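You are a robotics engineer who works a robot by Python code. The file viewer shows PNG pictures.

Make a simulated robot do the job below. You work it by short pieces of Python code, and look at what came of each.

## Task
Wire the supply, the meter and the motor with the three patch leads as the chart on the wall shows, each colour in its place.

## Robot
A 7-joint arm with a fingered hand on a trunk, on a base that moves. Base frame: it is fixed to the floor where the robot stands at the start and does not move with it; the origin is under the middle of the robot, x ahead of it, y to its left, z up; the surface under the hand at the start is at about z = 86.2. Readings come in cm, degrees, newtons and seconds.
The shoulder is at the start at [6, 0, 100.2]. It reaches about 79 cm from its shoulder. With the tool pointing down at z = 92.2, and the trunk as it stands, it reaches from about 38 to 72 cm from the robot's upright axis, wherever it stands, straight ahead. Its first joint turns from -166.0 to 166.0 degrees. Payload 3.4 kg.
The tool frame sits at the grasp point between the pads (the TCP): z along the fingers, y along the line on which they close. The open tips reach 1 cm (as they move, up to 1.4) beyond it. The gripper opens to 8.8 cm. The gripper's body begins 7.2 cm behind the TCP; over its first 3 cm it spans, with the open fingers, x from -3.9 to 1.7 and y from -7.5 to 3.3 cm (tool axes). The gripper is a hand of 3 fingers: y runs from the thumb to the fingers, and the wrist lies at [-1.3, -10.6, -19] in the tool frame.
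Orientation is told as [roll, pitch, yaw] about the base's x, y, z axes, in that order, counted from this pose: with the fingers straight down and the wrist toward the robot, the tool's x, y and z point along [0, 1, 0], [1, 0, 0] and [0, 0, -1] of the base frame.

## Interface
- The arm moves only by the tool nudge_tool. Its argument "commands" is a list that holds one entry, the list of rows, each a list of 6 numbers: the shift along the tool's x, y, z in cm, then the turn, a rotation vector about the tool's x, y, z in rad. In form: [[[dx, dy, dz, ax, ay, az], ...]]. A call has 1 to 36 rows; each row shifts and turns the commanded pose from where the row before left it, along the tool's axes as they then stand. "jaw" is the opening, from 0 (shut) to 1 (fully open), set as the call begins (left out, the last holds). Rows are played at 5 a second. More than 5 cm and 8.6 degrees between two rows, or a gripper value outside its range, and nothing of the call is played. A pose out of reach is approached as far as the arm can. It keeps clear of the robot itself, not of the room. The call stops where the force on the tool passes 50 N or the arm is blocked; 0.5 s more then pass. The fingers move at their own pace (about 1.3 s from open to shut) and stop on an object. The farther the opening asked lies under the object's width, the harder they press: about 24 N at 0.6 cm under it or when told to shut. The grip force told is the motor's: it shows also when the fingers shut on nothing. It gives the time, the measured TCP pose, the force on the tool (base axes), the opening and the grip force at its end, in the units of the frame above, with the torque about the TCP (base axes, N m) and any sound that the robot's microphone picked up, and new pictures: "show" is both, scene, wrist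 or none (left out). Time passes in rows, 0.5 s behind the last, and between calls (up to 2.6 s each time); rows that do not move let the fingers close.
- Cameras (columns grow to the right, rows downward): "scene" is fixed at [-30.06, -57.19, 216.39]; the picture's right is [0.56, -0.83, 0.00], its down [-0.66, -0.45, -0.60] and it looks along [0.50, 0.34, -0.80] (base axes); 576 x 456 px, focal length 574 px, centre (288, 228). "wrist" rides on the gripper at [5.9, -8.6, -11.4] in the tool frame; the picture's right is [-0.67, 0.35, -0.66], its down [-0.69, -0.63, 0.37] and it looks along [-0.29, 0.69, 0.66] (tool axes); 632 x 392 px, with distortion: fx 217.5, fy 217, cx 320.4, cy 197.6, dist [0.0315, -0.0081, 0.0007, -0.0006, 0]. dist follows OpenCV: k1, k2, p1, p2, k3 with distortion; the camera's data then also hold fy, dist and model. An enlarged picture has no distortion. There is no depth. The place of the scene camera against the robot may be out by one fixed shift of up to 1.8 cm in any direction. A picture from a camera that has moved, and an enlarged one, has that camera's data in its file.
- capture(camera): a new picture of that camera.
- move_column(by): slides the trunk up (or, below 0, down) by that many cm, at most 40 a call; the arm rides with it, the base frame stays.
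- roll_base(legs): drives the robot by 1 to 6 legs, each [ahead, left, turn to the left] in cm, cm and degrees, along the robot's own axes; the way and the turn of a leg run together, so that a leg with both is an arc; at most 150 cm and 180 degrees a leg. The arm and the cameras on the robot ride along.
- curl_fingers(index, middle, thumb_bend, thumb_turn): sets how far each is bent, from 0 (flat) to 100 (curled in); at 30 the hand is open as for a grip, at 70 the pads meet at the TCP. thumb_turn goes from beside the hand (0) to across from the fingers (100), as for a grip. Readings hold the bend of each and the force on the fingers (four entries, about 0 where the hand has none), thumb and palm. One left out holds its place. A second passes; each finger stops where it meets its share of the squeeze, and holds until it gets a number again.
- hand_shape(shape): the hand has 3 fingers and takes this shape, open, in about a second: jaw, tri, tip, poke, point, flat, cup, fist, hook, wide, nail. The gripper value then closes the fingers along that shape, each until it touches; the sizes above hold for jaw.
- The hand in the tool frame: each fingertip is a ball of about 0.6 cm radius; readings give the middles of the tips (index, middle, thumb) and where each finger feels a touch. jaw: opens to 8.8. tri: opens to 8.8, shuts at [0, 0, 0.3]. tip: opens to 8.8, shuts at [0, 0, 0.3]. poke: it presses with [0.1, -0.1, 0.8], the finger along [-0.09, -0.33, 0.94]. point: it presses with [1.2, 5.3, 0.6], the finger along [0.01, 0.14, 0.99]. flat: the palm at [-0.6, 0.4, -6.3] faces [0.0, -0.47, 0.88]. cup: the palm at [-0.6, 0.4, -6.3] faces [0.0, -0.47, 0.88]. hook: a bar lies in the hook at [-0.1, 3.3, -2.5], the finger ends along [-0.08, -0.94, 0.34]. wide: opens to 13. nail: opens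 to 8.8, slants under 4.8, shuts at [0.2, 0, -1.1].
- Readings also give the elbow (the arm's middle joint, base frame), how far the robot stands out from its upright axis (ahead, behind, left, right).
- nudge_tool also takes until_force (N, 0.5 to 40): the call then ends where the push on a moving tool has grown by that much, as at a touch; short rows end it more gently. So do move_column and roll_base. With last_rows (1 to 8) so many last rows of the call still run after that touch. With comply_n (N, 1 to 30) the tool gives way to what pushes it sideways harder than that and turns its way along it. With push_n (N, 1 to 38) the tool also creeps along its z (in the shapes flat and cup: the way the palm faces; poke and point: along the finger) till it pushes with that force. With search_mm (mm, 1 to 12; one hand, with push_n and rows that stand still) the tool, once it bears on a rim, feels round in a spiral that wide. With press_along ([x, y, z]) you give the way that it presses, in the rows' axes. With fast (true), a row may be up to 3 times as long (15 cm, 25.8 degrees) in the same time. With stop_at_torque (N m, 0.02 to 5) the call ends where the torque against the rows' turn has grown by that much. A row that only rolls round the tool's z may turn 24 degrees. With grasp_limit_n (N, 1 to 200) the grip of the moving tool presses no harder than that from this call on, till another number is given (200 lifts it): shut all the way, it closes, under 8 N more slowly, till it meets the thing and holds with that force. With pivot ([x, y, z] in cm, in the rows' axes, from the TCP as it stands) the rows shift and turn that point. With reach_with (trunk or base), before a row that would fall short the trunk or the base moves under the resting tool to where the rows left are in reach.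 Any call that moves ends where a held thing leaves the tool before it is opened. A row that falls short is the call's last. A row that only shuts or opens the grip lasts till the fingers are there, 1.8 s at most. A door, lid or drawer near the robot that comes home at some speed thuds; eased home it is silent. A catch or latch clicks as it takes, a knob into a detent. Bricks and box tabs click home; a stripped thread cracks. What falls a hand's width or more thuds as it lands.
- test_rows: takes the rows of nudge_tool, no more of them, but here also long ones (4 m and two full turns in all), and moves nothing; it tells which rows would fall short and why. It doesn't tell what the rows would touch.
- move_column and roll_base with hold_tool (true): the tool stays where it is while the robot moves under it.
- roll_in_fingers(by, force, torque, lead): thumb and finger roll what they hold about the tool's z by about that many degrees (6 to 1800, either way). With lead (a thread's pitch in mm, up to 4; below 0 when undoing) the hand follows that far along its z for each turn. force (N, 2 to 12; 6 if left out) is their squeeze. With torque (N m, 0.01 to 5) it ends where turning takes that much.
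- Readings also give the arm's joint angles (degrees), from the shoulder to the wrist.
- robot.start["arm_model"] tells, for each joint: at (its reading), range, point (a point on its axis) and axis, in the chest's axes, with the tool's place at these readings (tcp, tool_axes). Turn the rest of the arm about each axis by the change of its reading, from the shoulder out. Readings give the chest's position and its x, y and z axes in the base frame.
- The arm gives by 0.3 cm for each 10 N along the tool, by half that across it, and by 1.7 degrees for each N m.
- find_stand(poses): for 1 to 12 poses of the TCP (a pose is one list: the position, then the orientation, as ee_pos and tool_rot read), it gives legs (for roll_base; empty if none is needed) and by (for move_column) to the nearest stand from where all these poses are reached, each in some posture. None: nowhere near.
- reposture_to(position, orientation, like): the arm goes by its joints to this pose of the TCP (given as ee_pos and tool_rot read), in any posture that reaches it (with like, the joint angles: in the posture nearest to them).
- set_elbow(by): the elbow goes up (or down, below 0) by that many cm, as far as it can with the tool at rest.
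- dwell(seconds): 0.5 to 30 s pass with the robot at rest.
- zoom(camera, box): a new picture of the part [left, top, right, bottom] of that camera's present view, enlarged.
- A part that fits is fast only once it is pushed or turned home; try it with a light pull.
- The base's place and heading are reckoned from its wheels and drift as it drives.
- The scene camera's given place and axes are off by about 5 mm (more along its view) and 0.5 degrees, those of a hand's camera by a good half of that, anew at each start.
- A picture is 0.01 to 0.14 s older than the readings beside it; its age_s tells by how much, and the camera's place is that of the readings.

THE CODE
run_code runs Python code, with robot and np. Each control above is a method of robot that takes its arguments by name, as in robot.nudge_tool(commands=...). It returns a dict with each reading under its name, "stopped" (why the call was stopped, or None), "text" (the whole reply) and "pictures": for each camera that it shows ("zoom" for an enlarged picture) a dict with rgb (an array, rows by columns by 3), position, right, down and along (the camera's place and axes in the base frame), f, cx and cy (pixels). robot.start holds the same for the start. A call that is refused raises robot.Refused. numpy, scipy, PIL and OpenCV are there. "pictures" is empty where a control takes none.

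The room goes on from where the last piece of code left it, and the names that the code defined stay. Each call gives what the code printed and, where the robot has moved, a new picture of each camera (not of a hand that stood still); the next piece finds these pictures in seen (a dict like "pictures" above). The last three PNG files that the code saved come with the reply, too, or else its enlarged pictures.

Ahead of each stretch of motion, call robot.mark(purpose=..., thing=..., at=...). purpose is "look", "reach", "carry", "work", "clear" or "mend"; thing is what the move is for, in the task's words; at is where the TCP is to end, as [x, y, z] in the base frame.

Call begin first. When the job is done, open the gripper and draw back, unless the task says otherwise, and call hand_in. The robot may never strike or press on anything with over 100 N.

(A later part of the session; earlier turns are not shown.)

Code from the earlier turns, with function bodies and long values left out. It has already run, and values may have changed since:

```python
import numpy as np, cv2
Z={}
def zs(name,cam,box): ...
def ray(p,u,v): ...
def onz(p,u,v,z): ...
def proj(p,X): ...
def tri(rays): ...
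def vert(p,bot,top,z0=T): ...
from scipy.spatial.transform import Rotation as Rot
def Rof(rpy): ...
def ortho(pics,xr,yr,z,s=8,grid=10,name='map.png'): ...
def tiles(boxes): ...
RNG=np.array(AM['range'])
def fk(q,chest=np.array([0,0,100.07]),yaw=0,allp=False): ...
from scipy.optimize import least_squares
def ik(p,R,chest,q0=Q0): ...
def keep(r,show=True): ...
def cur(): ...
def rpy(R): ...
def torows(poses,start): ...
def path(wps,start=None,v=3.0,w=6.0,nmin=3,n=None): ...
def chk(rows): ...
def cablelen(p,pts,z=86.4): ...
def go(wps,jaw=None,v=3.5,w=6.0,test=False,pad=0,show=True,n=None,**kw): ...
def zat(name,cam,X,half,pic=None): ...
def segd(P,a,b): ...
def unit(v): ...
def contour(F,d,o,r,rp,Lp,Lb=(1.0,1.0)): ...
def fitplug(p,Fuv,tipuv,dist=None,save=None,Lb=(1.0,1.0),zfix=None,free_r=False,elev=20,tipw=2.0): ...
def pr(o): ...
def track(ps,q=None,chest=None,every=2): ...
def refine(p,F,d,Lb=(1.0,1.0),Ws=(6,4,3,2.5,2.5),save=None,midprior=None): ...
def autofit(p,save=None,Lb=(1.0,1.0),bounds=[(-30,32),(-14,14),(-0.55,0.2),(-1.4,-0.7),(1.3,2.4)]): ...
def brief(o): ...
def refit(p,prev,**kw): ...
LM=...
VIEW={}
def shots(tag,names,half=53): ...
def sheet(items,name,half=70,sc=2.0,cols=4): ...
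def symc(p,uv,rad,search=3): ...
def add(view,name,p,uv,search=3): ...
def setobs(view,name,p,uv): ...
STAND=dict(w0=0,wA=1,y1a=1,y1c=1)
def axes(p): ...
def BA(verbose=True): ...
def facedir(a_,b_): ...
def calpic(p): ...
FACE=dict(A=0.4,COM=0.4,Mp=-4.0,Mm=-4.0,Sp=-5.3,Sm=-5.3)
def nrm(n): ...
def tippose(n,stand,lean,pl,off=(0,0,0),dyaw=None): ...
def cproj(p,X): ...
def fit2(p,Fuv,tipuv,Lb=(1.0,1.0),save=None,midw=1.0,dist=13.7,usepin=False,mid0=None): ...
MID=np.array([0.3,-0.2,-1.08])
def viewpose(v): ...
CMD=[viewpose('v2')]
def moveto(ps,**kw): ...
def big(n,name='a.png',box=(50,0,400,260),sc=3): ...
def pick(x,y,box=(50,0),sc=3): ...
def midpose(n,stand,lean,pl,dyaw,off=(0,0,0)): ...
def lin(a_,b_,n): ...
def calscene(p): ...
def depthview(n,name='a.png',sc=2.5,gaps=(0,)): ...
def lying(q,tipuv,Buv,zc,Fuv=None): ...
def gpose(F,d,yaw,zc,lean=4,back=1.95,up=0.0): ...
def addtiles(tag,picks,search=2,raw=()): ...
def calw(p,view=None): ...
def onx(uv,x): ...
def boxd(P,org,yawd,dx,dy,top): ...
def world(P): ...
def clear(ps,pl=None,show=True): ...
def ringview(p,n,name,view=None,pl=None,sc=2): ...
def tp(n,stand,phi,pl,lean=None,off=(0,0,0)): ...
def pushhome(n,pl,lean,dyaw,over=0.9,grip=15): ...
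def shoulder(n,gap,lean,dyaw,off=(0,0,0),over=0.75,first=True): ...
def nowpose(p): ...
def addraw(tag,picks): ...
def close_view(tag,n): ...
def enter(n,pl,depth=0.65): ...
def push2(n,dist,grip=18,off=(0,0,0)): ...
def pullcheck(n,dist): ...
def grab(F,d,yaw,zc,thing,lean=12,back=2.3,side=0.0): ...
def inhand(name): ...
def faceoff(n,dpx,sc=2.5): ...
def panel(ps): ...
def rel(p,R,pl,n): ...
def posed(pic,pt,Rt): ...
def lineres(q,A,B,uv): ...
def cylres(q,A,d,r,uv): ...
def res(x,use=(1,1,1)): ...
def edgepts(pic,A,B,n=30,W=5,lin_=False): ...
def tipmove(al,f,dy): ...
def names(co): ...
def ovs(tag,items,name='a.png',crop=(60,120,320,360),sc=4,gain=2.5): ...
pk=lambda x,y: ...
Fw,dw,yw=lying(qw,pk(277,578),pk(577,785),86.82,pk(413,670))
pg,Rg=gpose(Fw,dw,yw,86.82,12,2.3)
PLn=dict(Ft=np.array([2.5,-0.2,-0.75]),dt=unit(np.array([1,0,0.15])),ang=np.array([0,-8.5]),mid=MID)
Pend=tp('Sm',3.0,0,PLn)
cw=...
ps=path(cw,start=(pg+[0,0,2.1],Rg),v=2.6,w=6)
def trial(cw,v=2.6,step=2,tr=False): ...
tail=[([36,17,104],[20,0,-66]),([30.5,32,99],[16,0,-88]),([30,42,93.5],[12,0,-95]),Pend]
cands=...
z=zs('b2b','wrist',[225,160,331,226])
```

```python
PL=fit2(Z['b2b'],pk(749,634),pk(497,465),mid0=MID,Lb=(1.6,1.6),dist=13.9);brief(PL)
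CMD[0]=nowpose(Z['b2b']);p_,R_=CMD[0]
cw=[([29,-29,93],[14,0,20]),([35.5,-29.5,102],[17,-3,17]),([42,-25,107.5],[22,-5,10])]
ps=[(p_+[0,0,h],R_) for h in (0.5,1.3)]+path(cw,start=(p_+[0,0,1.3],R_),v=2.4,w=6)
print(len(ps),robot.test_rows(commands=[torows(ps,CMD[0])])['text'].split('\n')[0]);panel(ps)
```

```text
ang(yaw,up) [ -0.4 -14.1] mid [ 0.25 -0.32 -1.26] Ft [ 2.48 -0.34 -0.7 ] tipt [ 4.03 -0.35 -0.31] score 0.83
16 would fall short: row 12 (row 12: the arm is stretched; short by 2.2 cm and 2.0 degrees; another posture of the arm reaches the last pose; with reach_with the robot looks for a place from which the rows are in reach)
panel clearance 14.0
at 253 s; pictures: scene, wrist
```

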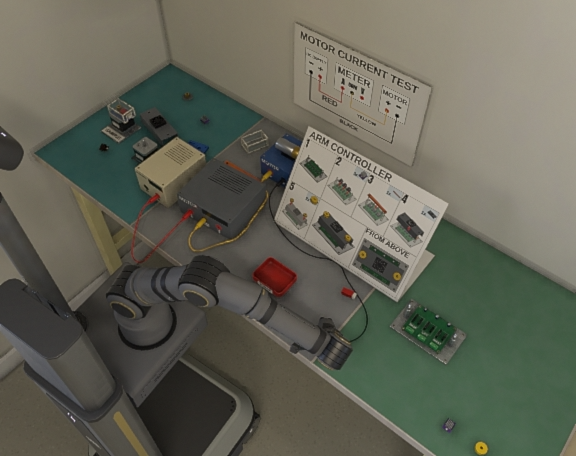

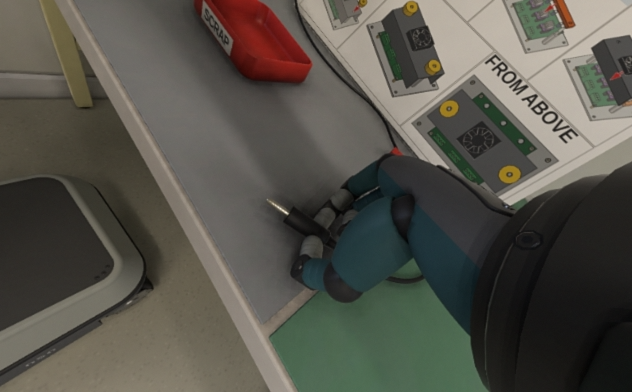

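```python
for cw in ([([30,-28.6,93],[13,0,19]),([36.5,-28.3,101],[14,-4,14]),([42,-24,106.5],[19,-7,8])],
           [([30,-28.6,93],[12,0,18]),([36.5,-28,101],[13,-6,12]),([42,-23.5,106],[17,-8,5])]):
    ps=[(p_+[0,0,h],R_) for h in (0.5,1.3)]+path(cw,start=(p_+[0,0,1.3],R_),v=2.4,w=6)
    print(len(ps),robot.test_rows(commands=[torows(ps,CMD[0])])['text'].split('\n')[0]);panel(ps);track(ps,every=3)
```

```text
15 every row is in reach
panel clearance 13.8
0 [ 27. -28.  86.] [  77.   43.    2.   76.   35.   79. -105.] 0.0 elbow [ 12.  -8. 117.]
3 [ 28. -28.  89.] [  77.   42.    2.   72.   35.   83. -101.] 0.0 elbow [ 12.  -8. 117.]
6 [ 31. -29.  95.] [ 74.  42.   2.  61.  36.  90. -90.] 0.0 elbow [ 13.  -8. 117.]
9 [ 36. -28. 101.] [ 71.  44.   4.  49.  40.  93. -78.] 0.01 elbow [ 15.  -8. 116.]
12 [ 41. -26. 105.] [ 67.  42.   5.  46.  43.  93. -66.] 0.0 elbow [ 16.  -7. 117.]
14 [ 42. -24. 107.] [ 66.  40.   6.  48.  44.  91. -62.] 0.0 elbow [ 16.  -6. 118.]
15 every row is in reach
panel clearance 13.6
0 [ 27. -28.  86.] [  77.   43.    2.   76.   35.   79. -105.] 0.0 elbow [ 12.  -8. 117.]
3 [ 28. -28.  89.] [  77.   42.    2.   73.   35.   82. -101.] 0.0 elbow [ 12.  -8. 117.]
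6 [ 31. -29.  95.] [ 74.  41.   2.  64.  37.  87. -91.] 0.0 elbow [ 13.  -7. 118.]
9 [ 36. -28. 101.] [ 72.  41.   4.  56.  41.  89. -80.] 0.0 elbow [ 14.  -7. 118.]
12 [ 41. -25. 105.] [ 68.  36.   5.  57.  44.  86. -69.] 0.0 elbow [ 15.  -5. 119.]
14 [ 42. -24. 106.] [ 66.  33.   6.  59.  45.  84. -65.] 0.0 elbow [ 15.  -4. 120.]
at 253 s; pictures: scene, wrist
```

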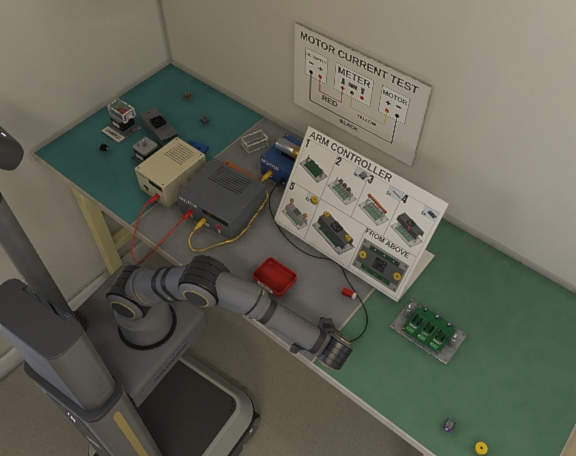

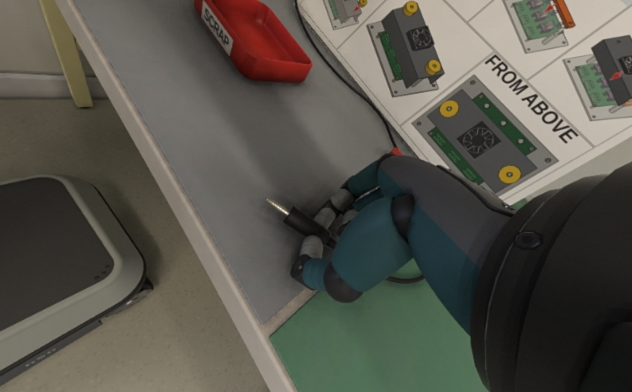

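```python
cw=[([30,-28.6,93],[13,0,19]),([36.5,-28.3,101],[14,-4,14]),([42,-23.8,106.3],[18,-7,7])]
ps=[(p_+[0,0,h],R_) for h in (0.5,1.3)]+path(cw,start=(p_+[0,0,1.3],R_),v=2.4,w=6)
robot.mark(purpose='carry',thing='second black plug to the supply minus socket',at=[float(x) for x in ps[-1][0]])
r=moveto(ps,grasp_limit_n=10)
z=zs('b2c','wrist',[225,160,331,226]);z['tcp']=cur();big('b2c','a.png',box=(0,0,632,389),sc=2)
zs('sv9','scene',[270,220,422,340]);big('sv9','b.png',box=(0,0,576,456),sc=2)
```

```text
{'t': 256.8, 'stopped': None, 'ee_pos': [41.97, -23.77, 106.47], 'tool_rot': [18.2, -7.2, 7.0], 'force': [-0.8, -0.2, 0.4], 'wrist_torque': [-0.02, -0.02, -0.02], 'finger_gap': 0.6, 'grasp_force': 10.3, 'finger forces': [9.1, 0.0, 0.0, 0.0, 9.2, 0.1], 'fingertips': [[0.38, 0.75, -0.94], [-0.74, -0.23, -4.83], [0.29, -1.24, -1.26]], 'joint angles': [65.8, 36.9, 6.1, 53.1, 43.7, 88.4, -63.4], 'elbow': [15.15, -5.32, 119.24], 'robot x, y, heading': [1.42, 11.7, 0.1], 'chest position': [1.45, 11.56, 100.14]}
['touch: [[0.39, 0.42, -0.95], -, [0.37, -0.81, -1.15]]', "joints allow a turn about the tool's z of: [130.0, -20.0]"]
believed [ 42.  -23.8 106.3] [18. -7.  7.]
at 257 s; pictures: scene, wrist, a.png, b.png
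```

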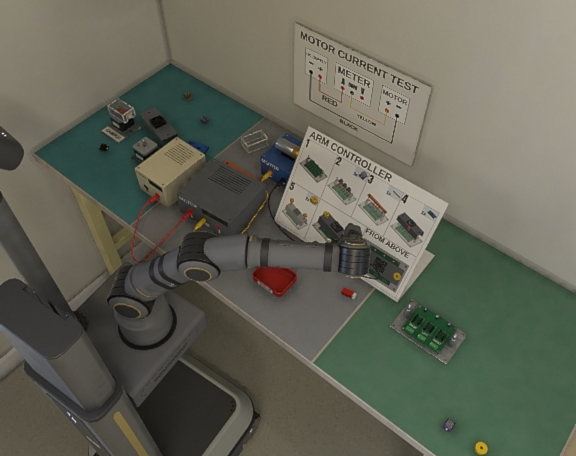

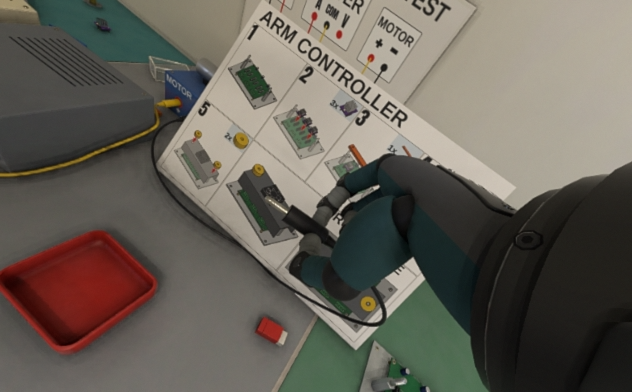

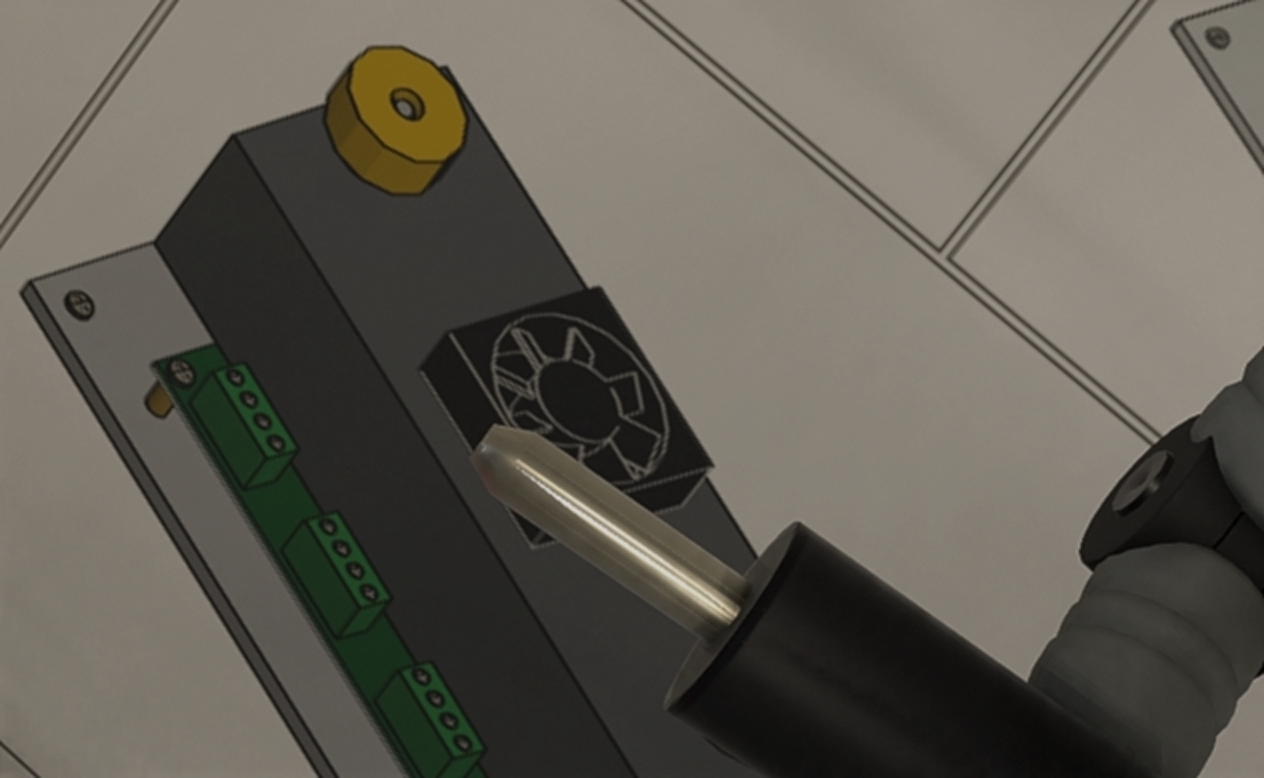

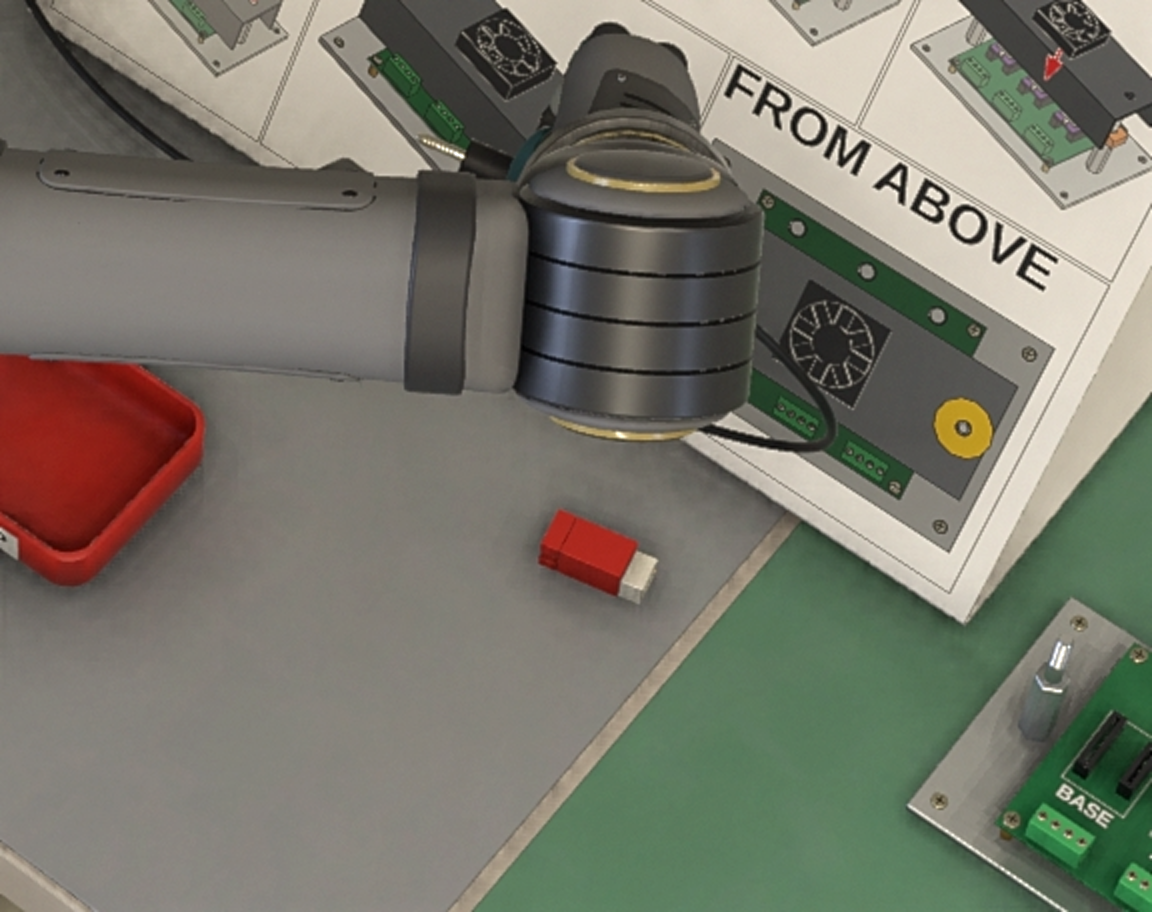

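```python
PL=fit2(Z['b2c'],pk(731,613),pk(482,440),mid0=MID,Lb=(1.6,1.6),dist=13.9);brief(PL)
cw=[([43.5,-12,109],[21,-5,-6]),([43,1,109],[22,-2,-26]),([38.5,13,106.5],[20,0,-54])]
ps=path(cw,start=CMD[0],v=2.8,w=6)
t_=robot.test_rows(commands=[torows(ps,CMD[0])])['text'].split('\n')[0];print(len(ps),t_);panel(ps);clear(ps,PL)
if t_.startswith('every'):
    robot.mark(purpose='carry',thing='second black plug to the supply minus socket',at=[float(x) for x in ps[-1][0]])
    r=moveto(ps)
    zs('sv10','scene',[170,160,360,310]);big('sv10','b.png',box=(0,0,576,456),sc=2)
    z=zs('b2d','wrist',[225,160,331,226]);z['tcp']=cur();big('b2d','a.png',box=(0,0,632,389),sc=2)
```

```text
ang(yaw,up) [-2.7 -9.7] mid [ 0.25 -0.23 -1.14] Ft [ 2.64 -0.34 -0.73] tipt [ 4.21 -0.41 -0.46] score 0.46
16 every row is in reach
panel clearance 13.7
[((12.15, 'meter', 15), 'iDIP'), ((12.58, 'meter', 15), 'tIP'), ((12.59, 'meter', 15), 'relief'), ((12.71, 'meter', 15), 'mPIP'), ((12.74, 'meter', 15), 'stub'), ((13.62, 'meter', 15), 'tip'), ((13.68, 'meter', 15), 'iPIP')]
{'t': 261.2, 'stopped': None, 'ee_pos': [38.49, 13.07, 106.58], 'tool_rot': [20.4, -0.3, -54.3], 'force': [-0.4, -0.3, -0.4], 'wrist_torque': [-0.04, 0.03, -0.04], 'finger_gap': 0.6, 'grasp_force': 10.0, 'finger forces': [9.1, 0.0, 0.0, 0.0, 9.1, 0.0], 'fingertips': [[0.38, 0.75, -0.94], [-0.74, -0.23, -4.83], [0.39, -1.16, -1.12]], 'joint angles': [71.3, -67.4, 41.4, 130.4, 46.8, 65.1, 20.8], 'elbow': [2.15, 33.85, 112.77], 'robot x, y, heading': [1.42, 11.7, 0.1], 'chest position': [1.3, 11.53, 100.32]}
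['touch: [[0.36, 0.44, -0.96], -, [0.39, -0.75, -1.09]]', "joints allow a turn about the tool's z of: [140.0, 0.0]"]
believed [ 38.5  13.  106.5] [ 20.   0. -54.]
at 262 s; pictures: scene, wrist, b.png, a.png
```

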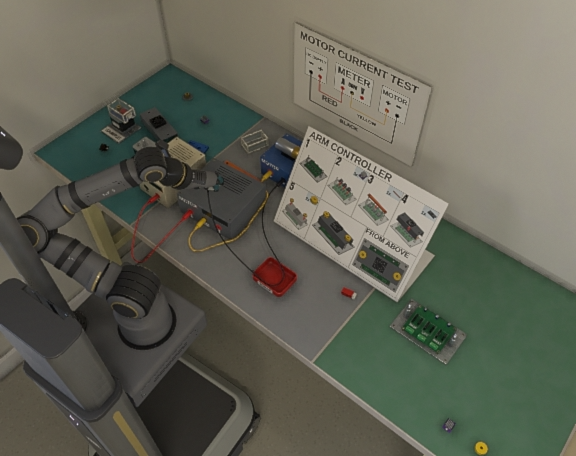

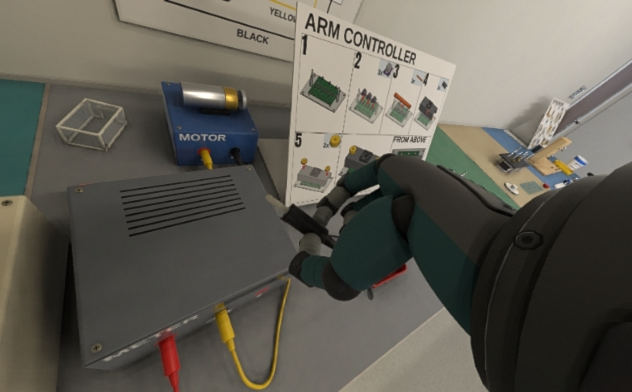

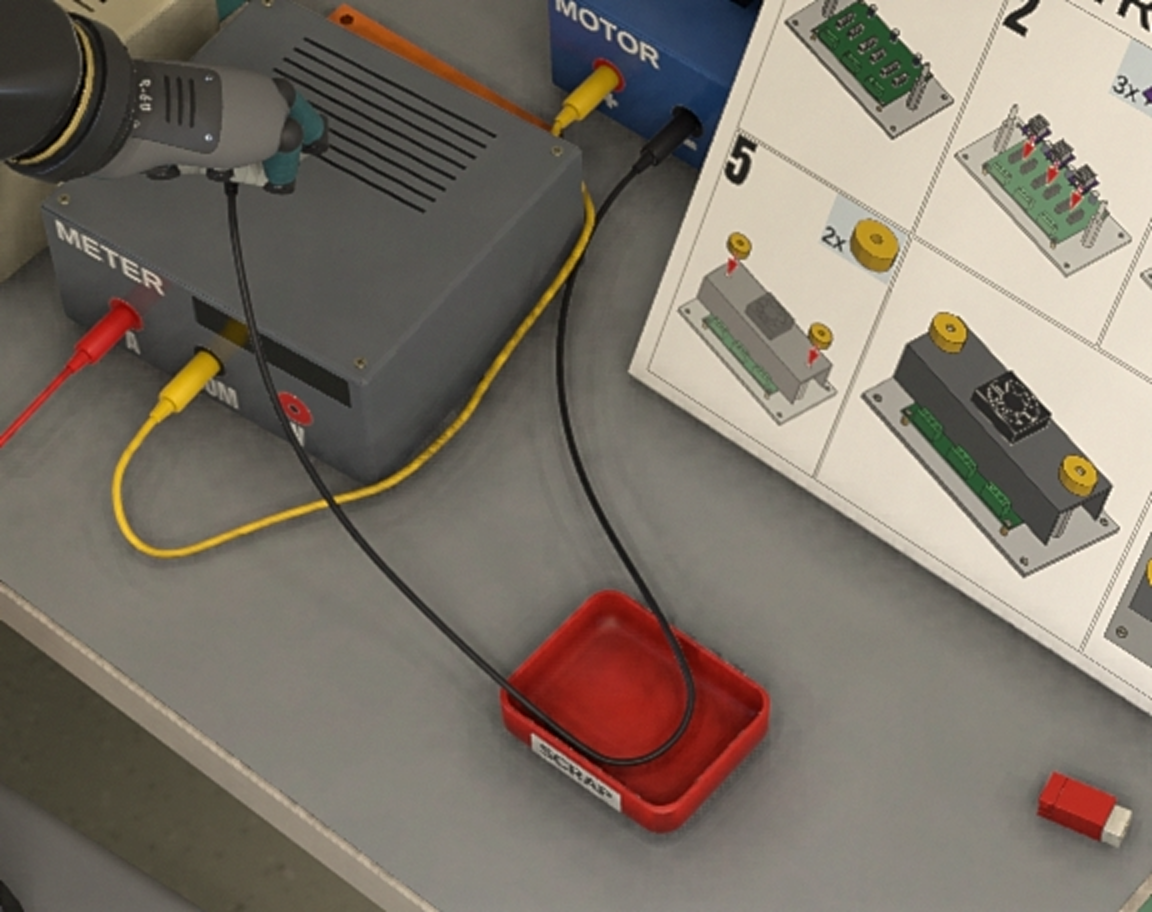

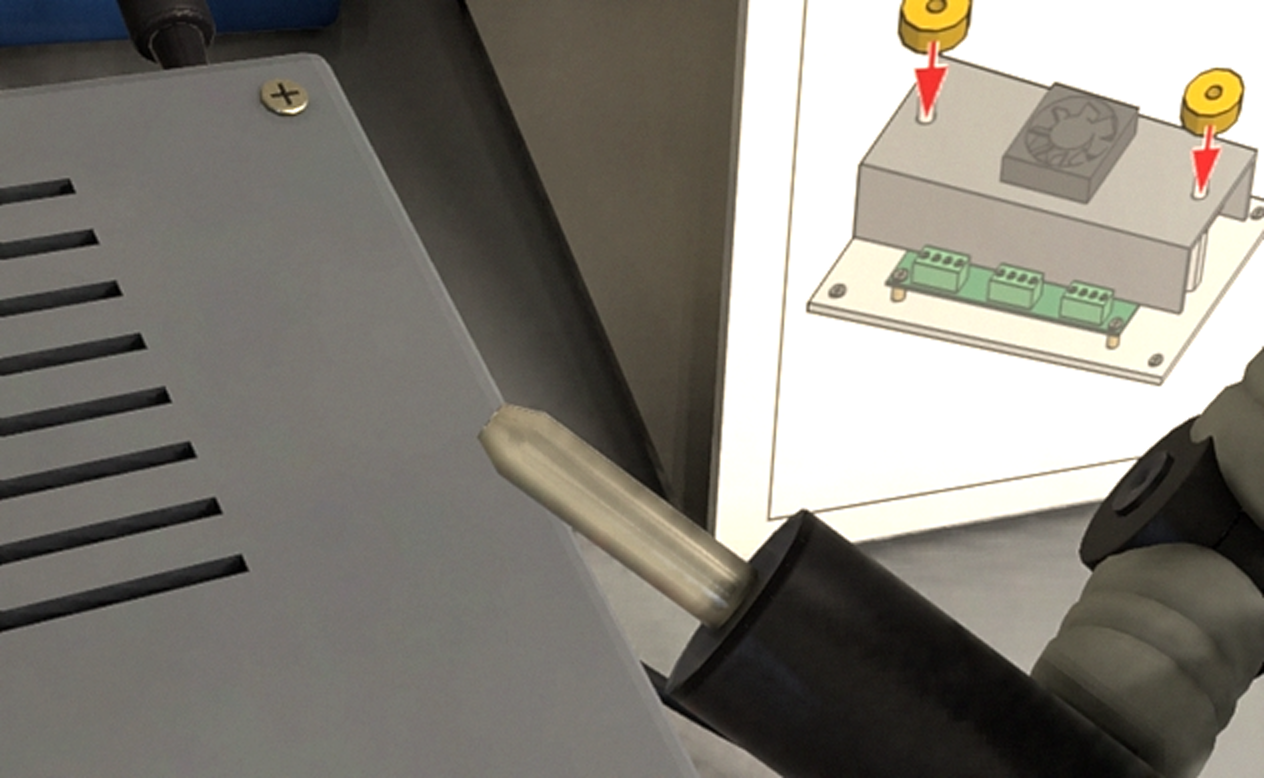

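```python
PL=fit2(Z['b2d'],pk(736,601),pk(492,419),mid0=MID,Lb=(1.6,1.6),dist=13.9);brief(PL)
world0=world
def world(P):
    d_,k_=world0(P)
    ns=nrm('Sp')
    D={k_:d_,'redplug':segd(P[None],LM['Sp'],LM['Sp']-3*ns)[0]-0.62,'redcable':segd(P[None],LM['Sp']-3*ns,LM['Sp']-9*ns+[0,0,-1])[0]-0.3,'stepper':segd(P[None],np.array([47,50,86.]),np.array([47,50,93.]))[0]-4}
    k=min(D,key=D.get);return D[k],k
def tq(n,stand,phi,pl,pitch=0,off=(0,0,0),up=0):
    # hand pose that puts the plug on the socket's axis, phi degrees of yaw off it, the hand rolled about the plug by pitch
    def f(x):
        d=Rof([x[0],pitch,x[1]])@pl['dt'];a=np.radians(FACE[n]+phi);return d-[np.cos(a)*np.cos(np.radians(up)),np.sin(a)*np.cos(np.radians(up)),np.sin(np.radians(up))]
    x=least_squares(f,[8,-95]).x;R=Rof([x[0],pitch,x[1]]);return LM[n]-stand*nrm(n)+np.array(off)-R@pl['tipt'],R
for pit in (0,-4,-8):
    print('pitch',pit);Pe=tq('Sm',2.4,0,PL,pit);Ph=tq('Sm',-2.6,0,PL,pit);print(Pe[0].round(2),rpy(Pe[1]).round(1));clear([Pe,tq('Sm',0,0,PL,pit),tq('Sm',-1.6,0,PL,pit),Ph])
    cw=[([33.5,24,102.5],[17,0,-75]),([30.5,35,97.5],[14,pit/2,-90]),([30.5,42,92.5],[11,pit,-96]),Pe]
    ps=path(cw,start=CMD[0],v=2.4,w=6);clear(ps,PL)
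    print(len(ps),robot.test_rows(commands=[torows(ps+[tq('Sm',0,0,PL,pit),Ph,(Ph[0],Rot.from_euler('z',-12,degrees=True).as_matrix()@Ph[1])],CMD[0])])['text'].split('\n')[0])
    track(ps+[Ph],every=5)
```

```text
ang(yaw,up) [-2.  -7.9] mid [ 0.25 -0.25 -1.18] Ft [ 2.69 -0.33 -0.84] tipt [ 4.27 -0.39 -0.62] score 0.55
pitch 0
[32.47 40.05 88.53] [  8.    0.  -97.3]
[((0.42, 'redplug', 3), 'iPIP'), ((0.46, 'supply', 3), 'iDIP'), ((0.57, 'supply', 3), 'tIP'), ((0.62, 'supply', 3), 'iMCP'), ((0.63, 'supply', 3), 'iprox'), ((0.69, 'supply', 3), 'tmid'), ((0.86, 'supply', 3), 'tMCP')]
[((1.19, 'redcable', 18), 'iPIP'), ((1.33, 'redcable', 18), 'iDIP'), ((1.61, 'redcable', 18), 'mPIP'), ((2.37, 'supply', 18), 'tip'), ((2.85, 'table', 18), 'tIP'), ((3.23, 'redcable', 18), 'iprox'), ((3.24, 'table', 18), 'relief')]
19 would fall short: row 4, 5, 6, 7, 8, 9, 10, 11, 12, 13, 14, 15, 16, 17, 18, 19, 20, 21, 22 (row 4: the arm would meet the robot's body; short by 0.6 cm and 1.0 degrees; another posture of the arm reaches the last pose; with reach_with the robot looks for a place from which the rows are in reach)
0 [ 38.  14. 106.] [ 71. -69.  42. 130.  46.  66.  23.] 0.0 elbow [  2.  34. 112.]
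5 [ 34.  23. 103.] [ 62. -84.  51. 125.  38.  83.  59.] 0.0 elbow [ -3.  35. 105.]
10 [31. 33. 99.] [ 59. -84.  65. 108.  37. 100.  91.] 0.0 elbow [ -3.  35. 105.]
15 [31. 42. 92.] [ 69. -84.  78.  84.  46. 111. 114.] 0.0 elbow [  1.  37. 104.]
19 [37. 40. 89.] [ 81. -84.  85.  80.  47. 104. 112.] 0.01 elbow [  7.  38. 104.]
pitch -4
[32.47 39.97 88.55] [  8.1  -4.  -97.3]
[((0.46, 'supply', 3), 'iDIP'), ((0.48, 'supply', 3), 'iPIP'), ((0.57, 'supply', 3), 'tIP'), ((0.62, 'supply', 3), 'iMCP'), ((0.63, 'supply', 3), 'iprox'), ((0.69, 'supply', 3), 'tmid'), ((0.89, 'supply', 3), 'tMCP')]
[((1.38, 'redcable', 18), 'iDIP'), ((1.48, 'redcable', 18), 'iPIP'), ((1.77, 'redcable', 18), 'mPIP'), ((2.37, 'supply', 18), 'tip'), ((2.66, 'table', 18), 'tIP'), ((3.24, 'table', 18), 'relief'), ((3.38, 'table', 18), 'stub')]
19 would fall short: row 4, 5, 6, 7, 8, 9, 10, 11, 12, 13, 14, 15, 16, 17, 18, 19, 20, 21, 22 (row 4: the arm would meet the robot's body; short by 0.6 cm and 1.0 degrees; another posture of the arm reaches the last pose; with reach_with the robot looks for a place from which the rows are in reach)
0 [ 38.  14. 106.] [ 71. -69.  42. 130.  46.  66.  23.] 0.0 elbow [  2.  34. 112.]
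5 [ 34.  23. 103.] [ 62. -84.  51. 125.  38.  83.  59.] 0.0 elbow [ -3.  35. 105.]
10 [31. 33. 99.] [ 59. -84.  66. 107.  36. 100.  92.] 0.0 elbow [ -3.  35. 104.]
15 [31. 42. 92.] [ 70. -84.  80.  81.  43. 112. 115.] 0.0 elbow [  2.  37. 104.]
19 [37. 40. 89.] [ 82. -84.  86.  76.  44. 106. 113.] 0.01 elbow [  7.  38. 103.]
pitch -8
[32.46 39.89 88.58] [  8.2  -8.  -97.3]
[((0.46, 'supply', 3), 'iDIP'), ((0.48, 'supply', 3), 'iPIP'), ((0.57, 'supply', 3), 'tIP'), ((0.62, 'supply', 3), 'iMCP'), ((0.63, 'supply', 3), 'iprox'), ((0.69, 'supply', 3), 'tmid'), ((0.93, 'supply', 3), 'tMCP')]
[((1.45, 'redcable', 18), 'iDIP'), ((1.76, 'redcable', 18), 'iPIP'), ((1.95, 'redcable', 18), 'mPIP'), ((2.37, 'supply', 18), 'tip'), ((2.48, 'table', 18), 'tIP'), ((3.24, 'table', 18), 'relief'), ((3.38, 'table', 18), 'stub')]
19 would fall short: row 4, 5, 6, 7, 8, 9, 10, 11, 12, 13, 14, 15, 16, 17, 18, 19, 20, 21, 22 (row 4: the arm would meet the robot's body; short by 0.6 cm and 1.0 degrees; another posture of the arm reaches the last pose; with reach_with the robot looks for a place from which the rows are in reach)
0 [ 38.  14. 106.] [ 71. -69.  42. 130.  46.  66.  23.] 0.0 elbow [  2.  34. 112.]
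5 [ 34.  23. 103.] [ 62. -84.  51. 125.  38.  83.  59.] 0.0 elbow [ -2.  35. 105.]
10 [31. 33. 99.] [ 59. -84.  66. 106.  35. 100.  92.] 0.0 elbow [ -3.  35. 104.]
15 [31. 42. 92.] [ 72. -84.  81.  77.  40. 114. 115.] 0.0 elbow [  2.  37. 104.]
19 [37. 39. 89.] [ 84. -84.  88.  73.  40. 108. 114.] 0.01 elbow [  8.  38. 103.]
at 262 s; pictures: scene, wrist
```

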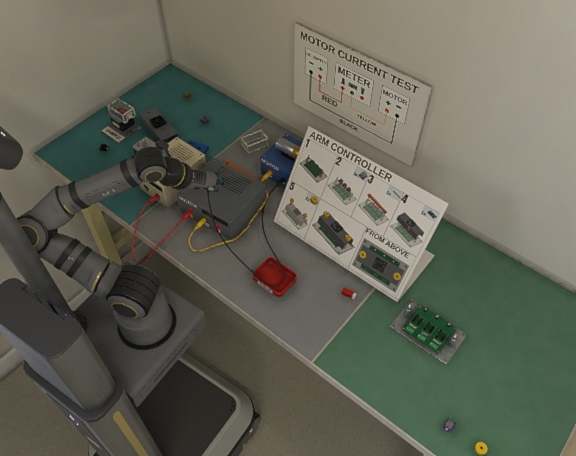

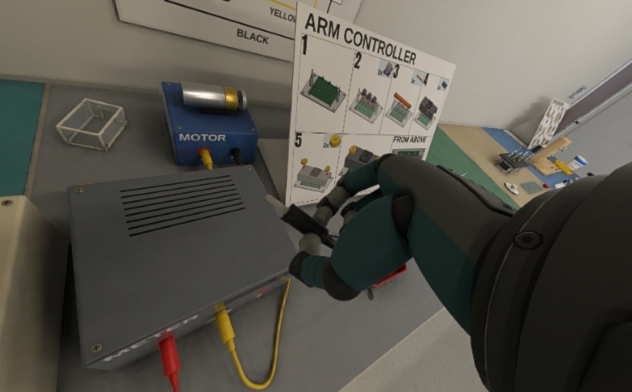

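```python
pit=-4;Pe=tq('Sm',2.4,0,PL,pit);Ph=tq('Sm',-2.6,0,PL,pit)
ends=[tq('Sm',0,0,PL,pit),Ph,(Ph[0],Rot.from_euler('z',-10,degrees=True).as_matrix()@Ph[1])]
C_={
'a':[([39,22,104],[10,0,-80]),([36,34,100],[8,-2,-95]),([32.5,41.5,93],[8,-4,-97]),Pe],
'b':[([42,21,104],[6,0,-85]),([39,33,101],[4,-2,-97]),([33,41.5,94],[7,-4,-97]),Pe],
'c':[([40,22,104],[5,0,-62]),([37,34,100],[3,0,-78]),([32.5,41.5,93],[6,-2,-93]),Pe],
'd':[([41,20,104],[0,-8,-70]),([38,33,100],[0,-8,-88]),([32.5,41.5,93],[6,-5,-96]),Pe],
'e':[([41,20,104],[8,10,-75]),([38,33,100],[6,10,-92]),([32.5,41.5,93],[7,2,-97]),Pe]}
for k,cw in C_.items():
    ps=path(cw,start=CMD[0],v=2.4,w=6)
    print(k,len(ps),robot.test_rows(commands=[torows(ps+ends,CMD[0])])['text'].split('\n')[0]);clear(ps,PL);track(ps,every=5)
print(RNG.T)
```

```text
a 19 every row is in reach
[((1.38, 'redcable', 18), 'iDIP'), ((1.48, 'redcable', 18), 'iPIP'), ((1.77, 'redcable', 18), 'mPIP'), ((2.17, 'supply', 14), 'tip'), ((2.66, 'table', 18), 'tIP'), ((3.24, 'table', 18), 'relief'), ((3.38, 'table', 18), 'stub')]
0 [ 39.  14. 106.] [ 72. -68.  43. 129.  46.  66.  23.] 0.0 elbow [  2.  34. 112.]
5 [ 39.  22. 104.] [ 82. -81.  56. 107.  40.  92.  59.] 0.0 elbow [  7.  37. 106.]
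10 [ 36.  33. 100.] [ 81. -84.  64.  88.  41. 112.  87.] 0.0 elbow [  6.  37. 105.]
15 [32. 41. 93.] [ 76. -83.  79.  77.  43. 114. 112.] 0.0 elbow [  4.  37. 104.]
18 [32. 40. 89.] [ 72. -84.  86.  84.  44. 107. 114.] 0.0 elbow [  3.  37. 103.]
b 21 every row is in reach
[((1.38, 'redcable', 20), 'iDIP'), ((1.48, 'redcable', 20), 'iPIP'), ((1.75, 'supply', 16), 'tip'), ((1.77, 'redcable', 20), 'mPIP'), ((2.66, 'table', 20), 'tIP'), ((3.24, 'table', 20), 'relief'), ((3.38, 'table', 20), 'stub')]
0 [ 39.  13. 106.] [ 73. -68.  43. 129.  46.  66.  23.] 0.0 elbow [  3.  34. 113.]
5 [ 42.  20. 104.] [ 90. -76.  59. 103.  40.  90.  56.] 0.0 elbow [ 10.  36. 108.]
10 [ 40.  30. 102.] [ 92. -81.  63.  81.  42. 114.  81.] 0.0 elbow [ 11.  37. 106.]
15 [34. 40. 97.] [ 80. -75.  81.  73.  37. 115. 110.] 0.0 elbow [  6.  37. 107.]
20 [32. 40. 89.] [ 72. -83.  86.  84.  43. 107. 115.] 0.0 elbow [  3.  37. 104.]
c 18 every row is in reach
[((1.38, 'redcable', 17), 'iDIP'), ((1.48, 'redcable', 17), 'iPIP'), ((1.77, 'redcable', 17), 'mPIP'), ((2.02, 'supply', 13), 'tip'), ((2.66, 'table', 17), 'tIP'), ((3.24, 'table', 17), 'relief'), ((3.38, 'table', 17), 'stub')]
0 [ 39.  14. 106.] [ 72. -68.  43. 129.  46.  66.  23.] 0.0 elbow [  2.  34. 112.]
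5 [ 40.  24. 103.] [ 79. -77.  59. 106.  41.  88.  46.] 0.0 elbow [  6.  37. 108.]
10 [36. 35. 99.] [ 79. -84.  65.  89.  45. 107.  76.] 0.0 elbow [  5.  37. 105.]
15 [32. 41. 91.] [ 74. -84.  81.  81.  45. 111. 110.] 0.0 elbow [  3.  37. 104.]
17 [32. 40. 89.] [ 72. -84.  86.  84.  44. 107. 114.] 0.0 elbow [  3.  37. 103.]
d 20 every row is in reach
[((1.38, 'redcable', 19), 'iDIP'), ((1.48, 'redcable', 19), 'iPIP'), ((1.76, 'supply', 14), 'tip'), ((1.77, 'redcable', 19), 'mPIP'), ((2.66, 'table', 19), 'tIP'), ((3.24, 'table', 19), 'relief'), ((3.38, 'table', 19), 'stub')]
0 [ 39.  13. 106.] [ 73. -68.  43. 129.  46.  66.  23.] 0.0 elbow [  3.  34. 112.]
5 [ 41.  20. 104.] [ 86. -81.  60. 103.  36.  87.  47.] 0.0 elbow [  8.  37. 106.]
10 [ 38.  32. 101.] [ 87. -84.  65.  82.  37. 111.  74.] 0.0 elbow [  9.  37. 104.]
15 [33. 41. 95.] [ 78. -78.  82.  74.  38. 115. 109.] 0.0 elbow [  5.  37. 106.]
19 [32. 40. 89.] [ 72. -84.  86.  84.  44. 107. 114.] 0.0 elbow [  3.  37. 103.]
e 20 every row is in reach
[((1.38, 'redcable', 19), 'iDIP'), ((1.48, 'redcable', 19), 'iPIP'), ((1.77, 'redcable', 19), 'mPIP'), ((1.96, 'supply', 14), 'tip'), ((2.66, 'table', 19), 'tIP'), ((3.24, 'table', 19), 'relief'), ((3.38, 'table', 19), 'stub')]
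0 [ 39.  13. 106.] [ 73. -67.  43. 129.  46.  67.  23.] 0.0 elbow [  3.  34. 113.]
5 [ 41.  21. 104.] [ 87. -70.  59. 105.  43.  91.  53.] 0.0 elbow [  9.  36. 111.]
10 [ 38.  32. 100.] [ 83. -79.  64.  93.  48. 107.  81.] 0.0 elbow [  7.  37. 107.]
15 [33. 41. 95.] [ 75. -84.  72.  83.  51. 114. 106.] 0.0 elbow [  4.  37. 104.]
19 [32. 40. 89.] [ 72. -84.  86.  84.  44. 107. 114.] 0.0 elbow [  3.  37. 103.]
[[-164.  -84. -147.    2. -164. -115. -172.]
 [ 164.  118.  147.  147.  164.  115.  172.]]
at 262 s; pictures: scene, wrist
```

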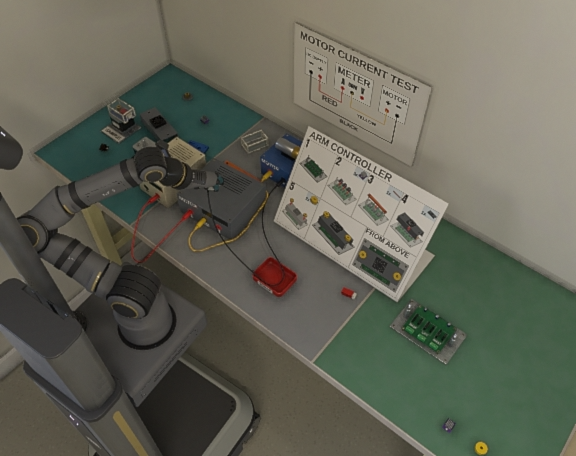

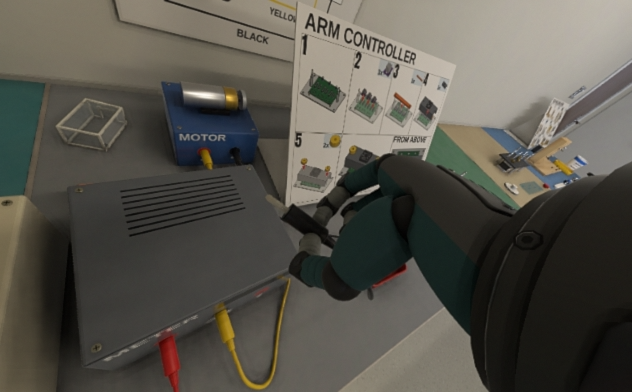

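```python
cw=[([38.8,22,104],[10,0,-80]),([35.3,34,100.5],[8,-2,-95]),([31.8,41.6,93.5],[8,-4,-97]),Pe]
ps=path(cw,start=CMD[0],v=2.2,w=6)
t_=robot.test_rows(commands=[torows(ps+ends,CMD[0])])['text'].split('\n')[0];print(len(ps),t_);clear(ps,PL)
if t_.startswith('every'):
    robot.mark(purpose='carry',thing='second black plug to the supply minus socket',at=[float(x) for x in ps[-1][0]])
    r=moveto(ps,pad=1)
    zs('sv11','scene',[110,150,310,308]);big('sv11','b.png',box=(0,0,576,456),sc=2)
    z=zs('b2e','wrist',[205,140,331,226]);z['tcp']=cur();big('b2e','a.png',box=(0,0,632,440),sc=2)
```

```text
20 every row is in reach
[((1.38, 'redcable', 19), 'iDIP'), ((1.48, 'redcable', 19), 'iPIP'), ((1.77, 'redcable', 19), 'mPIP'), ((2.37, 'supply', 19), 'tip'), ((2.66, 'table', 19), 'tIP'), ((3.24, 'table', 19), 'relief'), ((3.38, 'table', 19), 'stub')]
{'t': 266.9, 'stopped': None, 'ee_pos': [32.62, 40.06, 88.68], 'tool_rot': [8.2, -4.0, -97.5], 'force': [-0.1, 0.5, 0.2], 'wrist_torque': [0.02, 0.02, 0.0], 'finger_gap': 0.6, 'grasp_force': 9.6, 'finger forces': [9.1, 0.1, 0.0, 0.0, 9.1, 0.1], 'fingertips': [[0.38, 0.75, -0.94], [-0.74, -0.23, -4.83], [0.39, -1.16, -1.12]], 'joint angles': [73.7, -67.9, 101.0, 84.1, 28.7, 99.2, 125.4], 'elbow': [3.95, 35.4, 109.38], 'robot x, y, heading': [1.42, 11.7, 0.1], 'chest position': [1.37, 11.58, 100.26]}
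['touch: [[0.41, 0.32, -1.08], -, [0.38, -0.74, -1.08]]', "joints allow a turn about the tool's z of: [60.0, -10.0]"]
believed [32.466 39.969 88.554] [  8.094  -4.    -97.293]
at 267 s; pictures: scene, wrist, b.png, a.png
```

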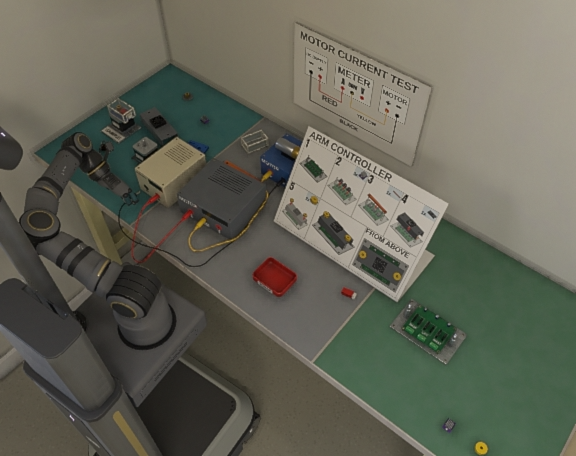

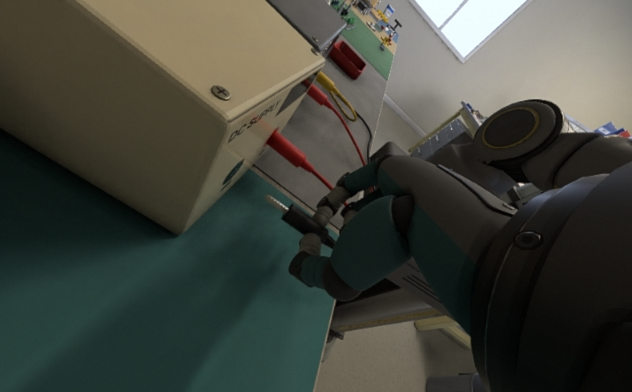

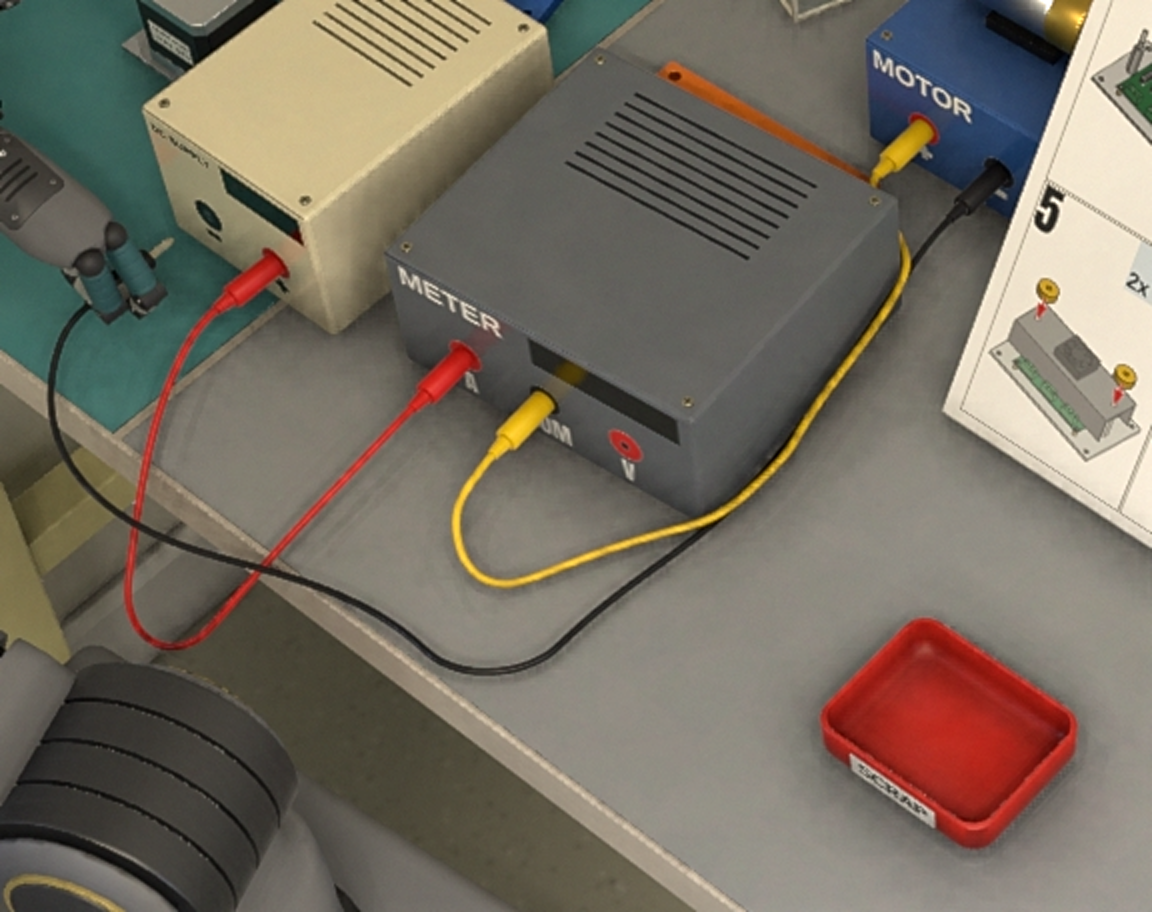

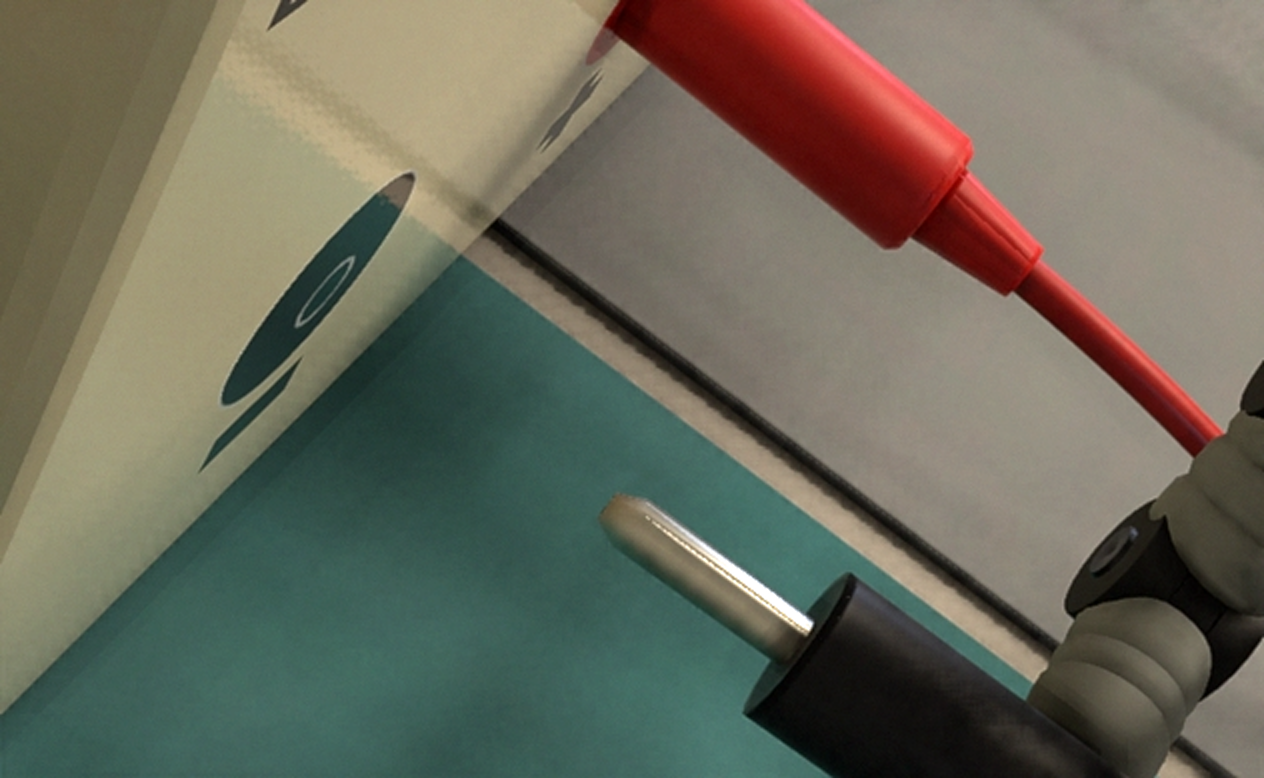

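```python
z=Z['b2e'];VIEW['v20']={'Sm':z};setobs('v20','Sm',z,pk(325,291));print(STAND);BA(False);print(LM['Sm'],LM['Sp'])
PL=fit2(z,pk(800,643),pk(607,505),mid0=MID,Lb=(1.6,1.6),dist=13.9,save='b.png');brief(PL)
print(rel(*viewpose('v20'),PL,'Sm'),rel(*cur(),PL,'Sm'),viewpose('v20')[0])
depthview('Sm','a.png',gaps=(),sc=3);q=calscene(Z['dv']);p,R=viewpose('v20')
print('socket px',(proj(q,LM['Sm'])[0]-[118,78]+.5)*3-.5,'tip px',(proj(q,p+R@PL['tipt'])[0]-[118,78]+.5)*3-.5)
```

```text
{'w0': 0, 'wA': 1, 'y1a': 1, 'y1c': 1}
[39.034 39.695 89.727] [38.589 34.722 89.727]
ang(yaw,up) [-2.3 -8.3] mid [ 0.25 -0.22 -1.15] Ft [ 2.7  -0.32 -0.79] tipt [ 4.28 -0.39 -0.56] score 0.39
[-2.31  0.08  0.03  0.06 -0.29] [-2.25  0.08  0.09  0.11 -0.3 ] [32.564 40.071 88.617]
px per cm along the axis [-91.889  71.268]
socket px [730.47  350.266] tip px [510.409 508.327]
at 267 s; pictures: b.png, a.png
```

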